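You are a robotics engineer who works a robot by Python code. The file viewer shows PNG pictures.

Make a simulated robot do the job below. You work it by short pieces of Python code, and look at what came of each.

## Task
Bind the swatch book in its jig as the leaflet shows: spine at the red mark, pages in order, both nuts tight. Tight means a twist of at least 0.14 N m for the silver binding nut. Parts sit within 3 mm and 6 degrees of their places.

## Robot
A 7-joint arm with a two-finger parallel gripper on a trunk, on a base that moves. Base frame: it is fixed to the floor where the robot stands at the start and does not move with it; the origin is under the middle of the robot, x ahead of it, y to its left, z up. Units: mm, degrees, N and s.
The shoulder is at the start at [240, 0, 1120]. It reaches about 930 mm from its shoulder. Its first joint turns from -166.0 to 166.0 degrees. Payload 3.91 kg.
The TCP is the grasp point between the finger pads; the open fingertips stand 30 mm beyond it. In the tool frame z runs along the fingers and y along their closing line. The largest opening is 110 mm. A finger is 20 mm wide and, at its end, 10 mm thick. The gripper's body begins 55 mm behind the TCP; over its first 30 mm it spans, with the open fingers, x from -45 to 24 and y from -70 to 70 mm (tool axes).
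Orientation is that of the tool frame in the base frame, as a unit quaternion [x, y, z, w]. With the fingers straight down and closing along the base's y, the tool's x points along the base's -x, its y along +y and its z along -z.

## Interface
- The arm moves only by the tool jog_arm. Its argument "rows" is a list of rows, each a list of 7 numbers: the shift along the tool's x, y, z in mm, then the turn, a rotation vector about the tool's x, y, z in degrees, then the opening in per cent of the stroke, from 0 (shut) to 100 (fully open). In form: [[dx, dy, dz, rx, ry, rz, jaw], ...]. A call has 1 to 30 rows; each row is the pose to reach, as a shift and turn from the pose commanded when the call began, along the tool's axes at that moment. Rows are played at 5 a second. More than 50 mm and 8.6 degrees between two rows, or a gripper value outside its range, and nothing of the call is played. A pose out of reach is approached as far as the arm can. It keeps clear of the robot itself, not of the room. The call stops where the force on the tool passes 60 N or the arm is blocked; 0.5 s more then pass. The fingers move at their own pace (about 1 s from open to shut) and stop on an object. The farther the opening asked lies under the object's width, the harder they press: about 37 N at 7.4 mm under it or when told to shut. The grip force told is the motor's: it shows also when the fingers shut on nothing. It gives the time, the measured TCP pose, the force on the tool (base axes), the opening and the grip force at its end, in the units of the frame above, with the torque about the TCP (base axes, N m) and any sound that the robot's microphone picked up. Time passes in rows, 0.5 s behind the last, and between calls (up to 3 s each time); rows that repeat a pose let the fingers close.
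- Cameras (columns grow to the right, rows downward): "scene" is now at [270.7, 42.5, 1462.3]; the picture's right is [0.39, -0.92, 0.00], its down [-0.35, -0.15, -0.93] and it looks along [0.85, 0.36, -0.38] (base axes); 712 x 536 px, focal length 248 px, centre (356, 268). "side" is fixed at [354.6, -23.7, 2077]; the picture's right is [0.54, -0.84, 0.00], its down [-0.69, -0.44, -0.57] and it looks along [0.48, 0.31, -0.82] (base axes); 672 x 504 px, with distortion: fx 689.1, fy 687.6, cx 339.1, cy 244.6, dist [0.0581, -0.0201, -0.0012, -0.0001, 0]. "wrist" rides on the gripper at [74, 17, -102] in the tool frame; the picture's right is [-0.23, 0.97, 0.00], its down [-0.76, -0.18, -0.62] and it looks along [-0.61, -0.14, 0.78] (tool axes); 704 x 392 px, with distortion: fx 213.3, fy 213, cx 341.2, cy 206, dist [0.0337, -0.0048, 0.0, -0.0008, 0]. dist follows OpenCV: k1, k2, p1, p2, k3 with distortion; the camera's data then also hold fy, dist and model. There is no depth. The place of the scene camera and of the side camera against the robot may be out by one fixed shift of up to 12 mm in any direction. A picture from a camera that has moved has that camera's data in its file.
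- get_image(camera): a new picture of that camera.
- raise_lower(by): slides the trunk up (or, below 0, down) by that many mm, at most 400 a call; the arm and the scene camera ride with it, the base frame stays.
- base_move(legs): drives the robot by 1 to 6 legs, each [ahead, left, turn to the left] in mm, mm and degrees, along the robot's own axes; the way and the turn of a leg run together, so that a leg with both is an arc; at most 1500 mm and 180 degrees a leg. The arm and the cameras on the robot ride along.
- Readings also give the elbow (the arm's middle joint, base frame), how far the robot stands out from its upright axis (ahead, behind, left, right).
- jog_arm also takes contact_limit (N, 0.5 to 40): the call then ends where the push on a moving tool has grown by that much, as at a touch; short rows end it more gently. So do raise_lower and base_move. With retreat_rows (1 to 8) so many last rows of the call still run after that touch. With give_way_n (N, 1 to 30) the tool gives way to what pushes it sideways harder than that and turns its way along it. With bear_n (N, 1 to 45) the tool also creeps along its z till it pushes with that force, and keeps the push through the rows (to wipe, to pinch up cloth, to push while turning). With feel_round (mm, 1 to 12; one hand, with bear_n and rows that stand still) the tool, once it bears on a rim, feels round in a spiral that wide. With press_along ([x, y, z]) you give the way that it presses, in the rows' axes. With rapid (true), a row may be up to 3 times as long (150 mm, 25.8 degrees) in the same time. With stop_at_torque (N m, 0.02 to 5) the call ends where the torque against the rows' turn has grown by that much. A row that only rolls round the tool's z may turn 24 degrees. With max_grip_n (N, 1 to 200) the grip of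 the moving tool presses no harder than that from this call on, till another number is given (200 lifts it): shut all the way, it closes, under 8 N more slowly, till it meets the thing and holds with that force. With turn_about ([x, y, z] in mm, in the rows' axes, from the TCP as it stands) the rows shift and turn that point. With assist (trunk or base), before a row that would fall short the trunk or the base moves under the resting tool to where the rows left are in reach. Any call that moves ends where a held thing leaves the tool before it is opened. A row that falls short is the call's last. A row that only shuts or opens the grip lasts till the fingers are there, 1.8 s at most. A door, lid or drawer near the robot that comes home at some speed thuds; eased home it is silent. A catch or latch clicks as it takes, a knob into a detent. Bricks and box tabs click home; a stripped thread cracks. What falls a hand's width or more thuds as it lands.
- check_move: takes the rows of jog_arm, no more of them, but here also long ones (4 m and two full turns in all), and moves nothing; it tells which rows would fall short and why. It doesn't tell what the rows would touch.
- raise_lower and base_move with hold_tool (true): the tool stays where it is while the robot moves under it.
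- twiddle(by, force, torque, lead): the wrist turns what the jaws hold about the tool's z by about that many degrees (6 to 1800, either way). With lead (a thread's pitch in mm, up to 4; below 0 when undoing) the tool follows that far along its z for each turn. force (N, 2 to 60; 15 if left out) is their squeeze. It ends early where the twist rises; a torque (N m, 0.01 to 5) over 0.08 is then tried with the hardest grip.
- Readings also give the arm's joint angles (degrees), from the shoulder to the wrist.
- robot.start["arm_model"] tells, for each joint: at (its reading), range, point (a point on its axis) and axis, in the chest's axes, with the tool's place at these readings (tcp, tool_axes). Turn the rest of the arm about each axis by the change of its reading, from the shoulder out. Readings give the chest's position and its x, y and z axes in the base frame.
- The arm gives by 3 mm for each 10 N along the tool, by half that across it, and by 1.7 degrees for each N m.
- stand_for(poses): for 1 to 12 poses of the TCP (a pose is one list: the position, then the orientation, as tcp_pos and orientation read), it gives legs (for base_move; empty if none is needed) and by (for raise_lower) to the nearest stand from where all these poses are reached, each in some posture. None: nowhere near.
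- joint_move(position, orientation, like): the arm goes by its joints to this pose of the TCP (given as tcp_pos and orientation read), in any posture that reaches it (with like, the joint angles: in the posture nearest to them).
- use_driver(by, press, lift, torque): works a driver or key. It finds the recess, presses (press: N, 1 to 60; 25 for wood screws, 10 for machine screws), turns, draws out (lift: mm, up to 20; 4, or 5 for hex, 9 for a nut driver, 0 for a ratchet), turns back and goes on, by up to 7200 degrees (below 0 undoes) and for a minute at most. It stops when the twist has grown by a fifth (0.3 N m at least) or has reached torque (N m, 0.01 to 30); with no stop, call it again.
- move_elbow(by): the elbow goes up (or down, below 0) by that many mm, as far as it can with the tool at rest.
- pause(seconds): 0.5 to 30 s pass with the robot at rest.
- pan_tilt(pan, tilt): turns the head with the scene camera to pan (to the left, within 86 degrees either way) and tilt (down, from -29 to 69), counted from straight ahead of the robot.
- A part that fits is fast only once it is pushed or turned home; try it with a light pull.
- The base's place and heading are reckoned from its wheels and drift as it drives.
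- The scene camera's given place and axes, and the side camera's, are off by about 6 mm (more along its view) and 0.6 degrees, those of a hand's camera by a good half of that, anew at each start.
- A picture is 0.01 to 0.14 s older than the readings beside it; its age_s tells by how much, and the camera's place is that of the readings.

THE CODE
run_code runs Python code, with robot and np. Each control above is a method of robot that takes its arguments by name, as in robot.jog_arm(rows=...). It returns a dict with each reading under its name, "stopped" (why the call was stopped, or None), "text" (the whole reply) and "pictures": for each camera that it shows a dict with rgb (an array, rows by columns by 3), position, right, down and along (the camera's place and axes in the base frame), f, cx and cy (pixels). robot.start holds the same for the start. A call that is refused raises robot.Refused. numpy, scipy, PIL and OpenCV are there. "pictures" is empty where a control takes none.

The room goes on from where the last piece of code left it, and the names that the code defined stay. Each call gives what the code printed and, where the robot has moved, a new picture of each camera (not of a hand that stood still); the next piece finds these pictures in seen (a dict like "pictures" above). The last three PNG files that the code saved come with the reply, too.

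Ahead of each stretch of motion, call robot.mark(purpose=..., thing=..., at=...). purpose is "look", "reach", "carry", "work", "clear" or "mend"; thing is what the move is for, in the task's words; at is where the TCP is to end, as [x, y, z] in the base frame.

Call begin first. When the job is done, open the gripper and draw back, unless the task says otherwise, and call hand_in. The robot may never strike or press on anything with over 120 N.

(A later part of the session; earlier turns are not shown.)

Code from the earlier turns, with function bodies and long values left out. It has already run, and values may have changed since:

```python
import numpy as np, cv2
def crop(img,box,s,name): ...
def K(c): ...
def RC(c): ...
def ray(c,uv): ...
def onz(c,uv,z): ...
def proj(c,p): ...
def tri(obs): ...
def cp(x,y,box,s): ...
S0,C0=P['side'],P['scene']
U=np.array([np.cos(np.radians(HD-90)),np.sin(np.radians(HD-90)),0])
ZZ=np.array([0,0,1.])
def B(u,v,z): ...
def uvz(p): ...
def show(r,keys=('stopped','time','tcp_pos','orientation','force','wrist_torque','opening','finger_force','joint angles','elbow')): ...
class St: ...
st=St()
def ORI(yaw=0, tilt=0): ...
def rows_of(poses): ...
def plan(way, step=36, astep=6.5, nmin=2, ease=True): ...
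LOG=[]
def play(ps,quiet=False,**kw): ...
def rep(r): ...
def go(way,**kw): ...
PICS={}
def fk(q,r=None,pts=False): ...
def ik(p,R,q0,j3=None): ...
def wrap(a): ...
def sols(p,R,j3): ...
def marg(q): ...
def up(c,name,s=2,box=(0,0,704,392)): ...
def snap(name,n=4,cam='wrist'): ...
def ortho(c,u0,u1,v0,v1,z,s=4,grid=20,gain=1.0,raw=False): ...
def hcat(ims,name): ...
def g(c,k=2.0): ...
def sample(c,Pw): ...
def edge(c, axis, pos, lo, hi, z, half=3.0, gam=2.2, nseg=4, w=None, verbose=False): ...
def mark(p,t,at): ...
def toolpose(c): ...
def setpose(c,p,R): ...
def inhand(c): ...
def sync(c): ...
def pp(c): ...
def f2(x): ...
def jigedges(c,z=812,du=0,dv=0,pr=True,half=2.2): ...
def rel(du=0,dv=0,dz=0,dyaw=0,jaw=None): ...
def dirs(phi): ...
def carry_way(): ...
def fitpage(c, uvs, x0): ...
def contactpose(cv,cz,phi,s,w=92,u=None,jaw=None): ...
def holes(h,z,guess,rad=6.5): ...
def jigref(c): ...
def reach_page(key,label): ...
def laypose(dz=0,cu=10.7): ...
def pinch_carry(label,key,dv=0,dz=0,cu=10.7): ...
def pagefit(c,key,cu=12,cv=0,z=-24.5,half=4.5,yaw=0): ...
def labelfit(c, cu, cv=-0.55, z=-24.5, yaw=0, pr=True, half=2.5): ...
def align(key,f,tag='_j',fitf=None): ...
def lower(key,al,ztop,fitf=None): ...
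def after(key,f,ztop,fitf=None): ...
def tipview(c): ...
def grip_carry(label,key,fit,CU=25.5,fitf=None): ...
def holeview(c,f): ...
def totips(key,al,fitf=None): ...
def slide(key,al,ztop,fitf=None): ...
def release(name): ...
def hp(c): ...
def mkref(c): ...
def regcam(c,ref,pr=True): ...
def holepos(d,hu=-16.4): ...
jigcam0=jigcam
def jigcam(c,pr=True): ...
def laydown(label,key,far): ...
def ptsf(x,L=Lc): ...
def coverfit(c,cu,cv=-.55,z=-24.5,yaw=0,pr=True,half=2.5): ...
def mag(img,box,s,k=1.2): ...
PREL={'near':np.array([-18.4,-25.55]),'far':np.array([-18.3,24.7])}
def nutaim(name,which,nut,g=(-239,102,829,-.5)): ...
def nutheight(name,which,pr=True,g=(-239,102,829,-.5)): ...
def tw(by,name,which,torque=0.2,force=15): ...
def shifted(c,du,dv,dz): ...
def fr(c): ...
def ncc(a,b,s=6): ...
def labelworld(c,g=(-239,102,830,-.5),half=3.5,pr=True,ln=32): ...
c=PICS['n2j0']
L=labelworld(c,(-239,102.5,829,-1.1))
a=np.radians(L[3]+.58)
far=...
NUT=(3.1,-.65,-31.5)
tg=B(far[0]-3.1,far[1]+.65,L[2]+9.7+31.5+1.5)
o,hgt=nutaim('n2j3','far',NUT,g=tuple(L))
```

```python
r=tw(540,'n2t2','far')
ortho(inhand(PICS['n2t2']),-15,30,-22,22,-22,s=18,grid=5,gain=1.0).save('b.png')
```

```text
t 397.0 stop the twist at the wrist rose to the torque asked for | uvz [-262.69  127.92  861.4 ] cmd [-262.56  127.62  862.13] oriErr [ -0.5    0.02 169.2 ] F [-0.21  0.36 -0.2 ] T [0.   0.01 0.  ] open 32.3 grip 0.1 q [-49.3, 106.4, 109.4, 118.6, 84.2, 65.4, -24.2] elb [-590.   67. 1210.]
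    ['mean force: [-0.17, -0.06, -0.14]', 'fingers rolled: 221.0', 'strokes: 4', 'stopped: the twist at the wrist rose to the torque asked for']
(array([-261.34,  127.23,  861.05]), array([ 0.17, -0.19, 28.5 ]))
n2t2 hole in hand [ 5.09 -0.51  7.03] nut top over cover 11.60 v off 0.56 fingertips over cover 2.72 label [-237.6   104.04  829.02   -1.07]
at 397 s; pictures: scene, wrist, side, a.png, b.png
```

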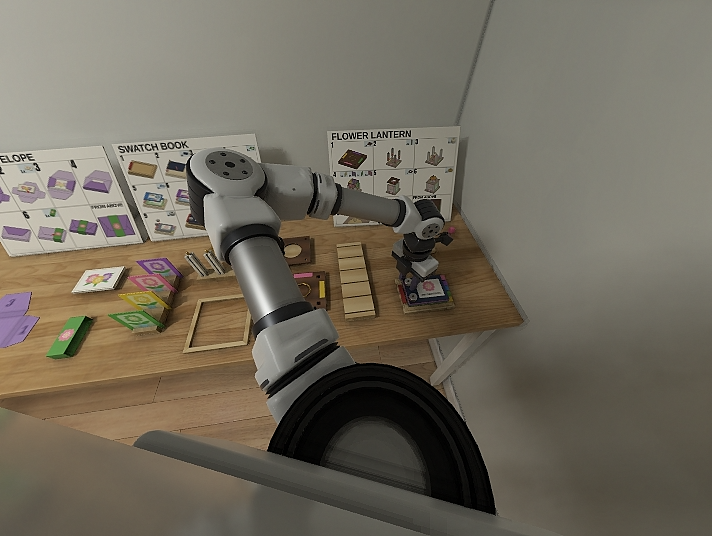

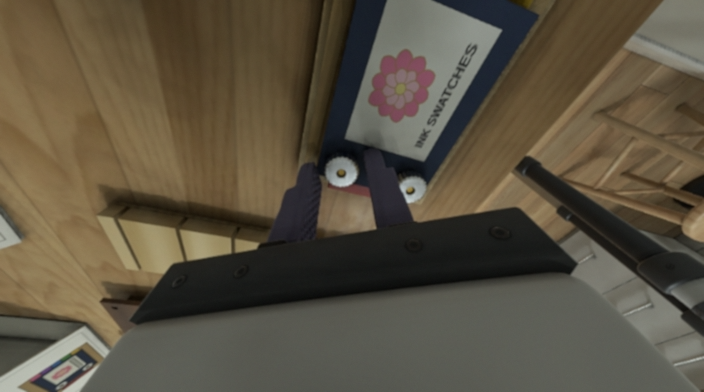

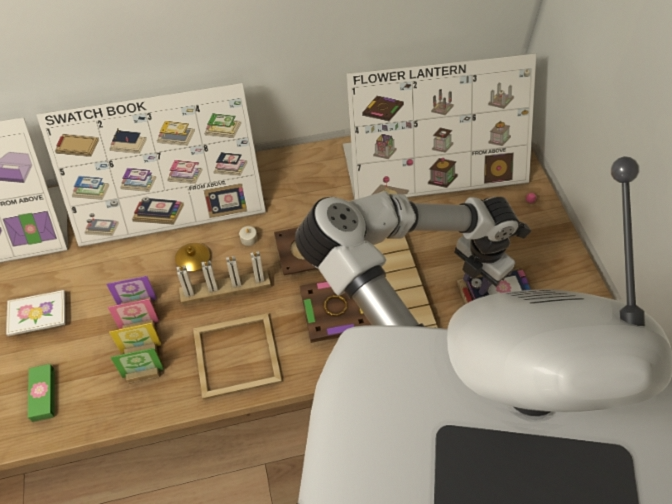

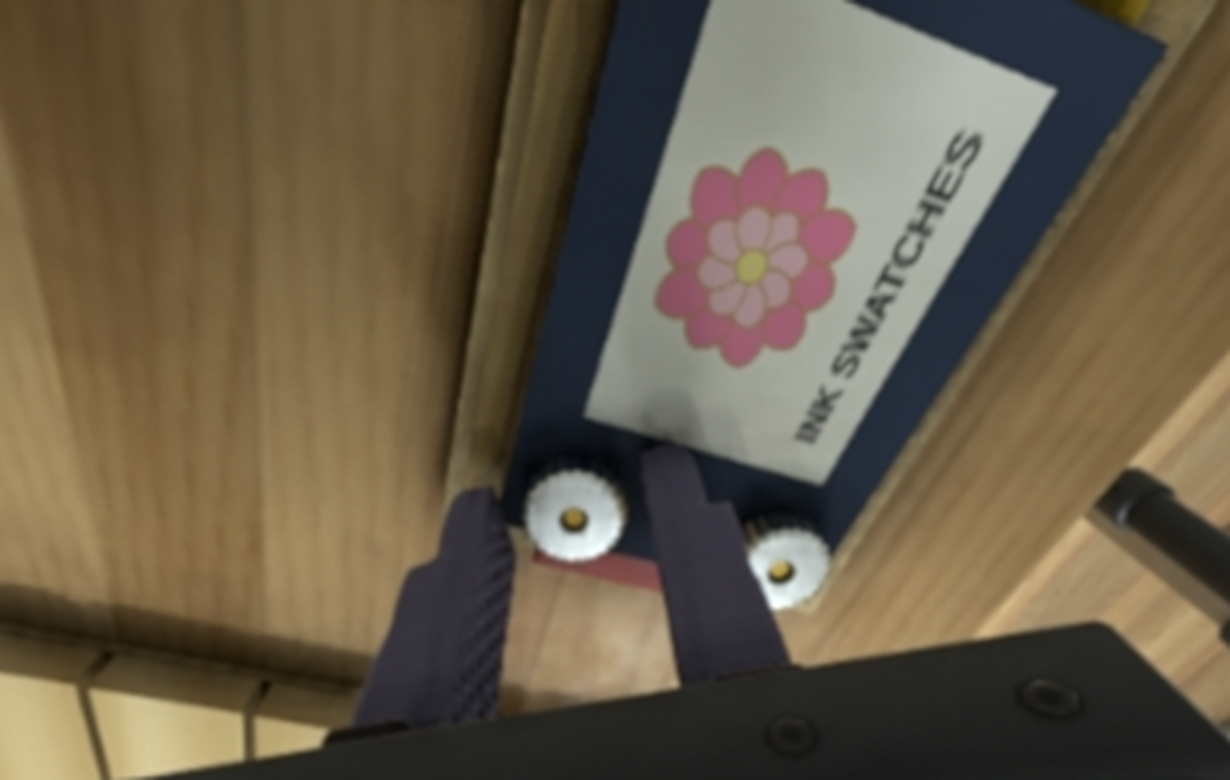

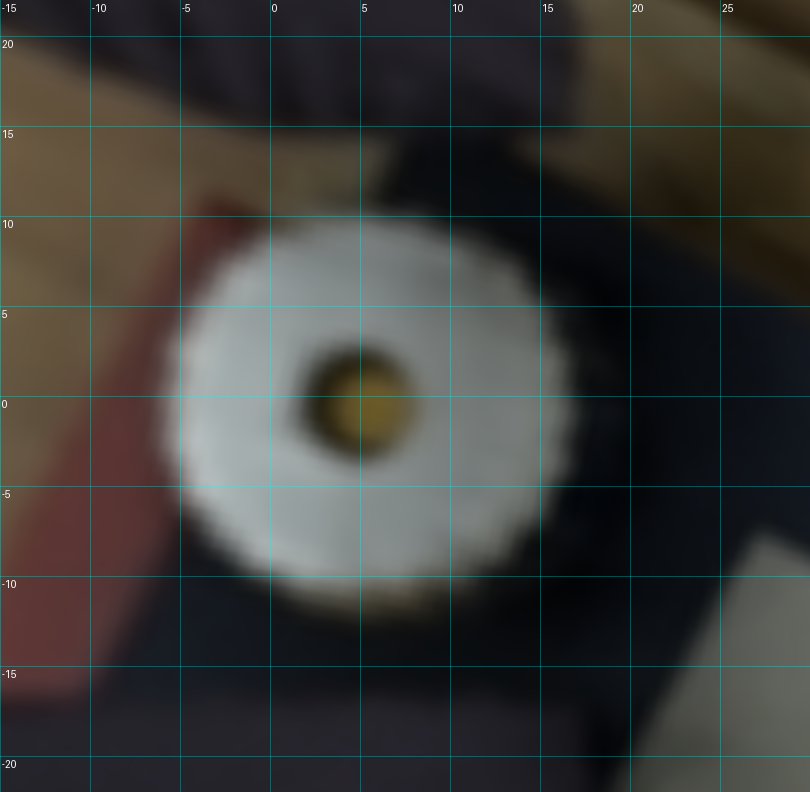

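```python
u,v,z=uvz(st.p); tg=B(-215,85,965)
mark('clear','swatch book',tg)
go([(B(u+1,v-1,z+24),st.R,32),(tg,ORI(),100)],step=26,max_grip_n=200)
c=snap('end',8); d=jigcam0(c); print(pp(c))
L=labelworld(d,(-239,102.5,829.5,-1),ln=60); a=np.radians(L[3]); print('cover centre',L[:2]+24.3*np.array([np.cos(a),np.sin(a)]),'jig centre (-215.1, 102.0)')
ortho(d,-300,-125,30,175,830,s=7,grid=0,gain=1.5).save('a.png')
sd=snap('sd9',6,'side'); hcat([mag(S0['rgb'],(0,40,672,440),1,1),mag(sd['rgb'],(0,40,672,440),1,1)],'b.png')
crop(sd['rgb'],(125,170,265,230),9,'c.png')
print([ (l['time'],[x for x in l['text'].split('\n') if 'sound' in x.lower() or 'heard' in x.lower() or 'thud' in x.lower() or 'crack' in x.lower()]) for l in LOG if any(k in l['text'].lower() for k in ('sound','heard','thud','crack','click'))])
```

```text
t 399.1 stop None | uvz [-215.89   86.37  965.5 ] cmd [-215.   85.  965.] oriErr [-0.02  0.26  0.06] F [ 0.14 -0.    0.6 ] T [ 0.01 -0.01  0.01] open 110.1 grip 0.0 q [-46.8, 109.6, 93.4, 120.8, 74.5, 77.4, -1.9] elb [-571.   67. 1240.]
    ["joints allow a turn about the tool's z of: [170.0, -170.0]"]
jigcam shift [-0.35 -1.31 -0.09] near slope -0.27
(array([-215.4 ,   88.4 ,  965.89]), array([ 0.03,  0.06, -0.12]))
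label left edge -239.96 103.31 top 828.27 yaw -1.05 -1.0 -1.15 -1.02
cover centre [-215.66  102.86] jig centre (-215.1, 102.0)
[]
at 399 s; pictures: scene, wrist, side, a.png, b.png, c.png
```

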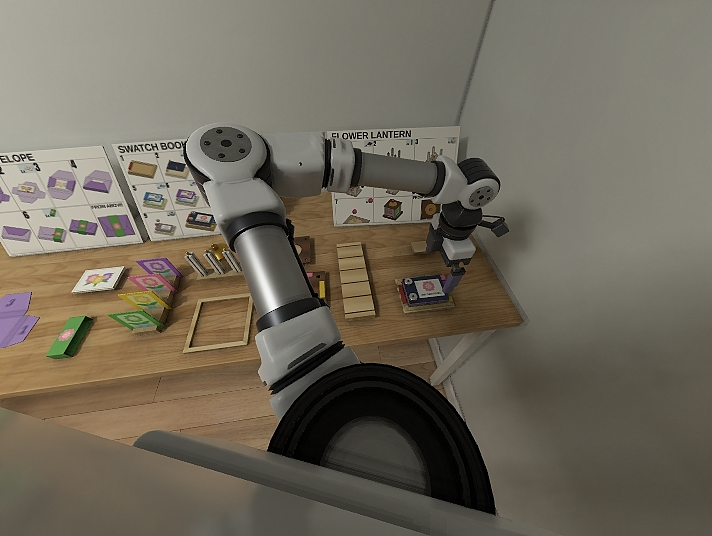

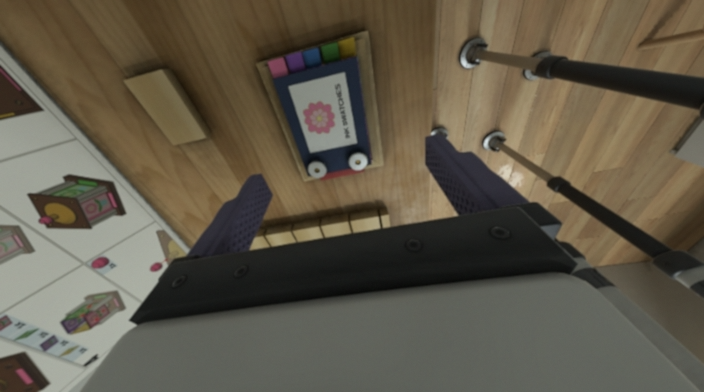

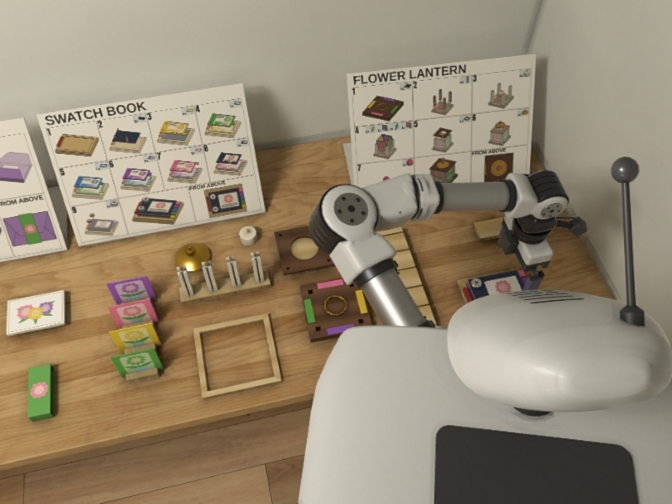

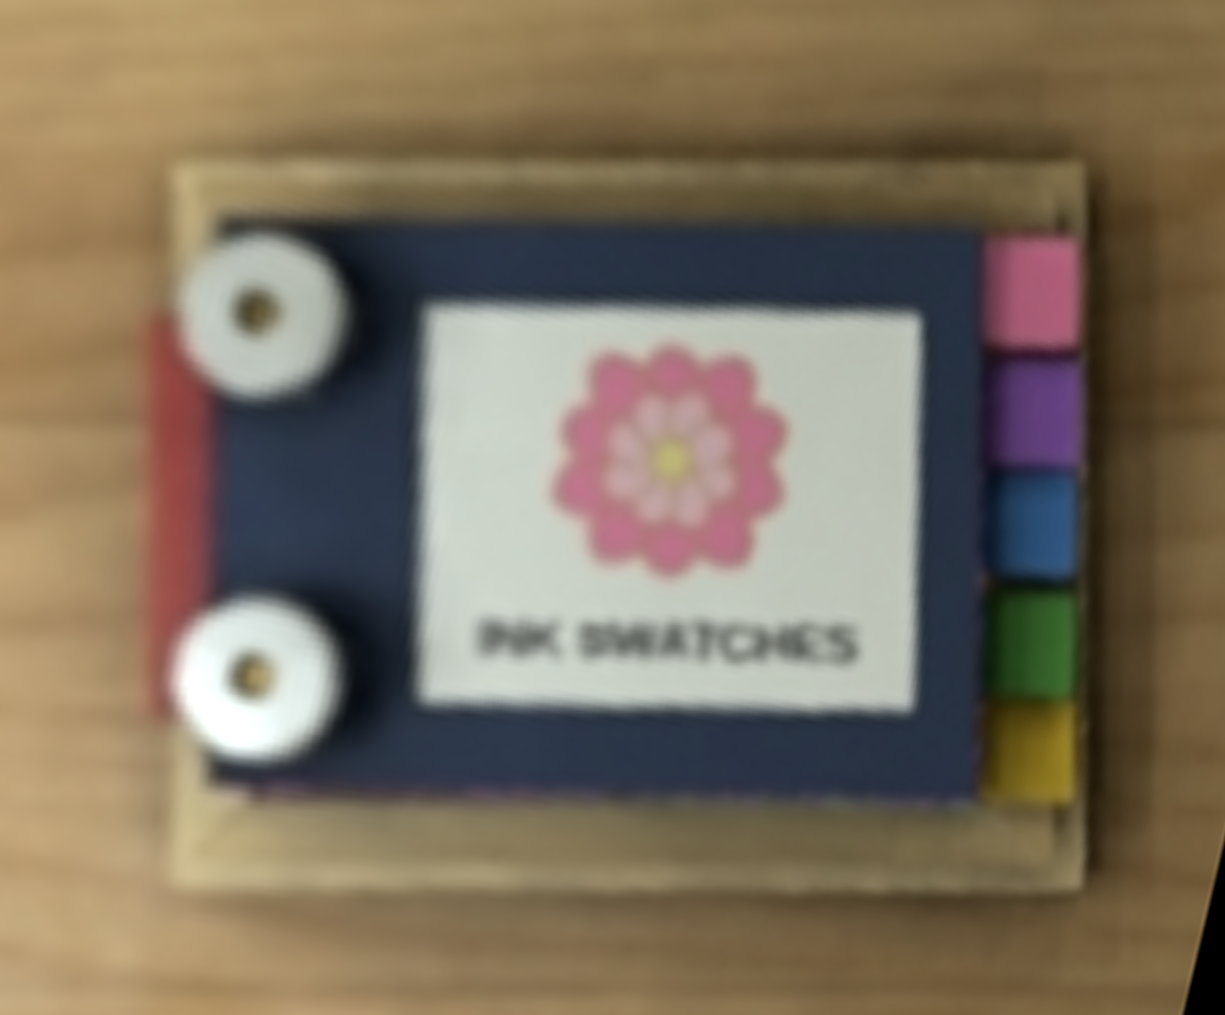

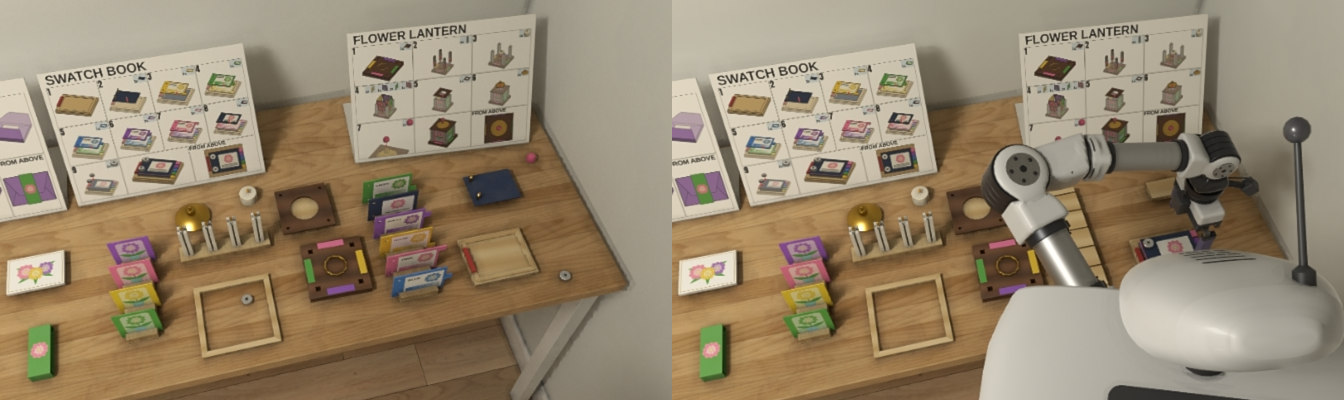

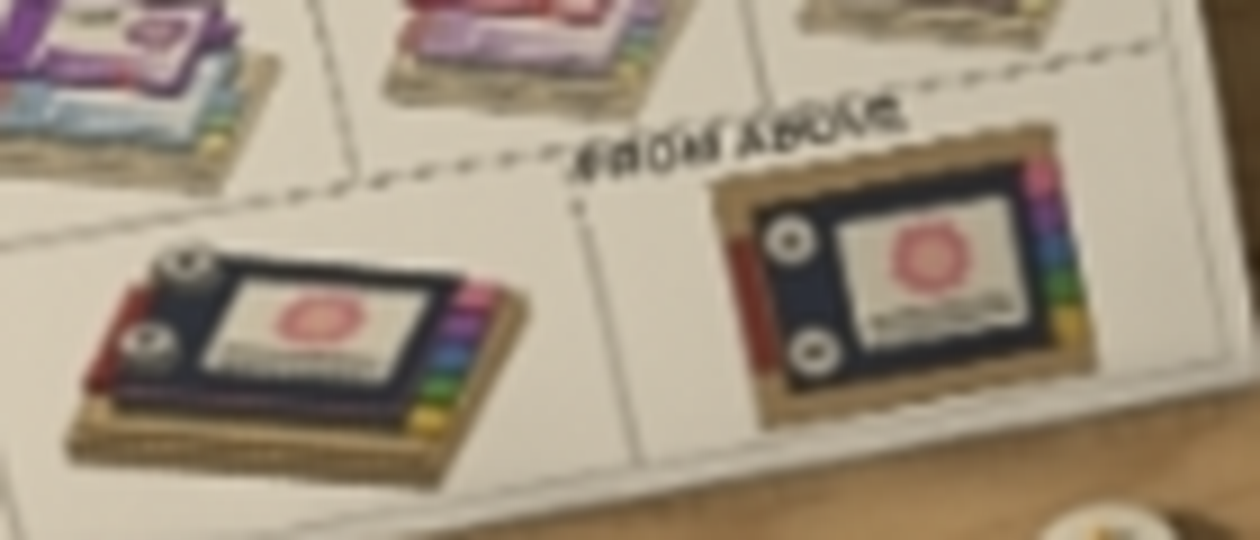

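Request:
hand_in()

```text
Handed in.
```

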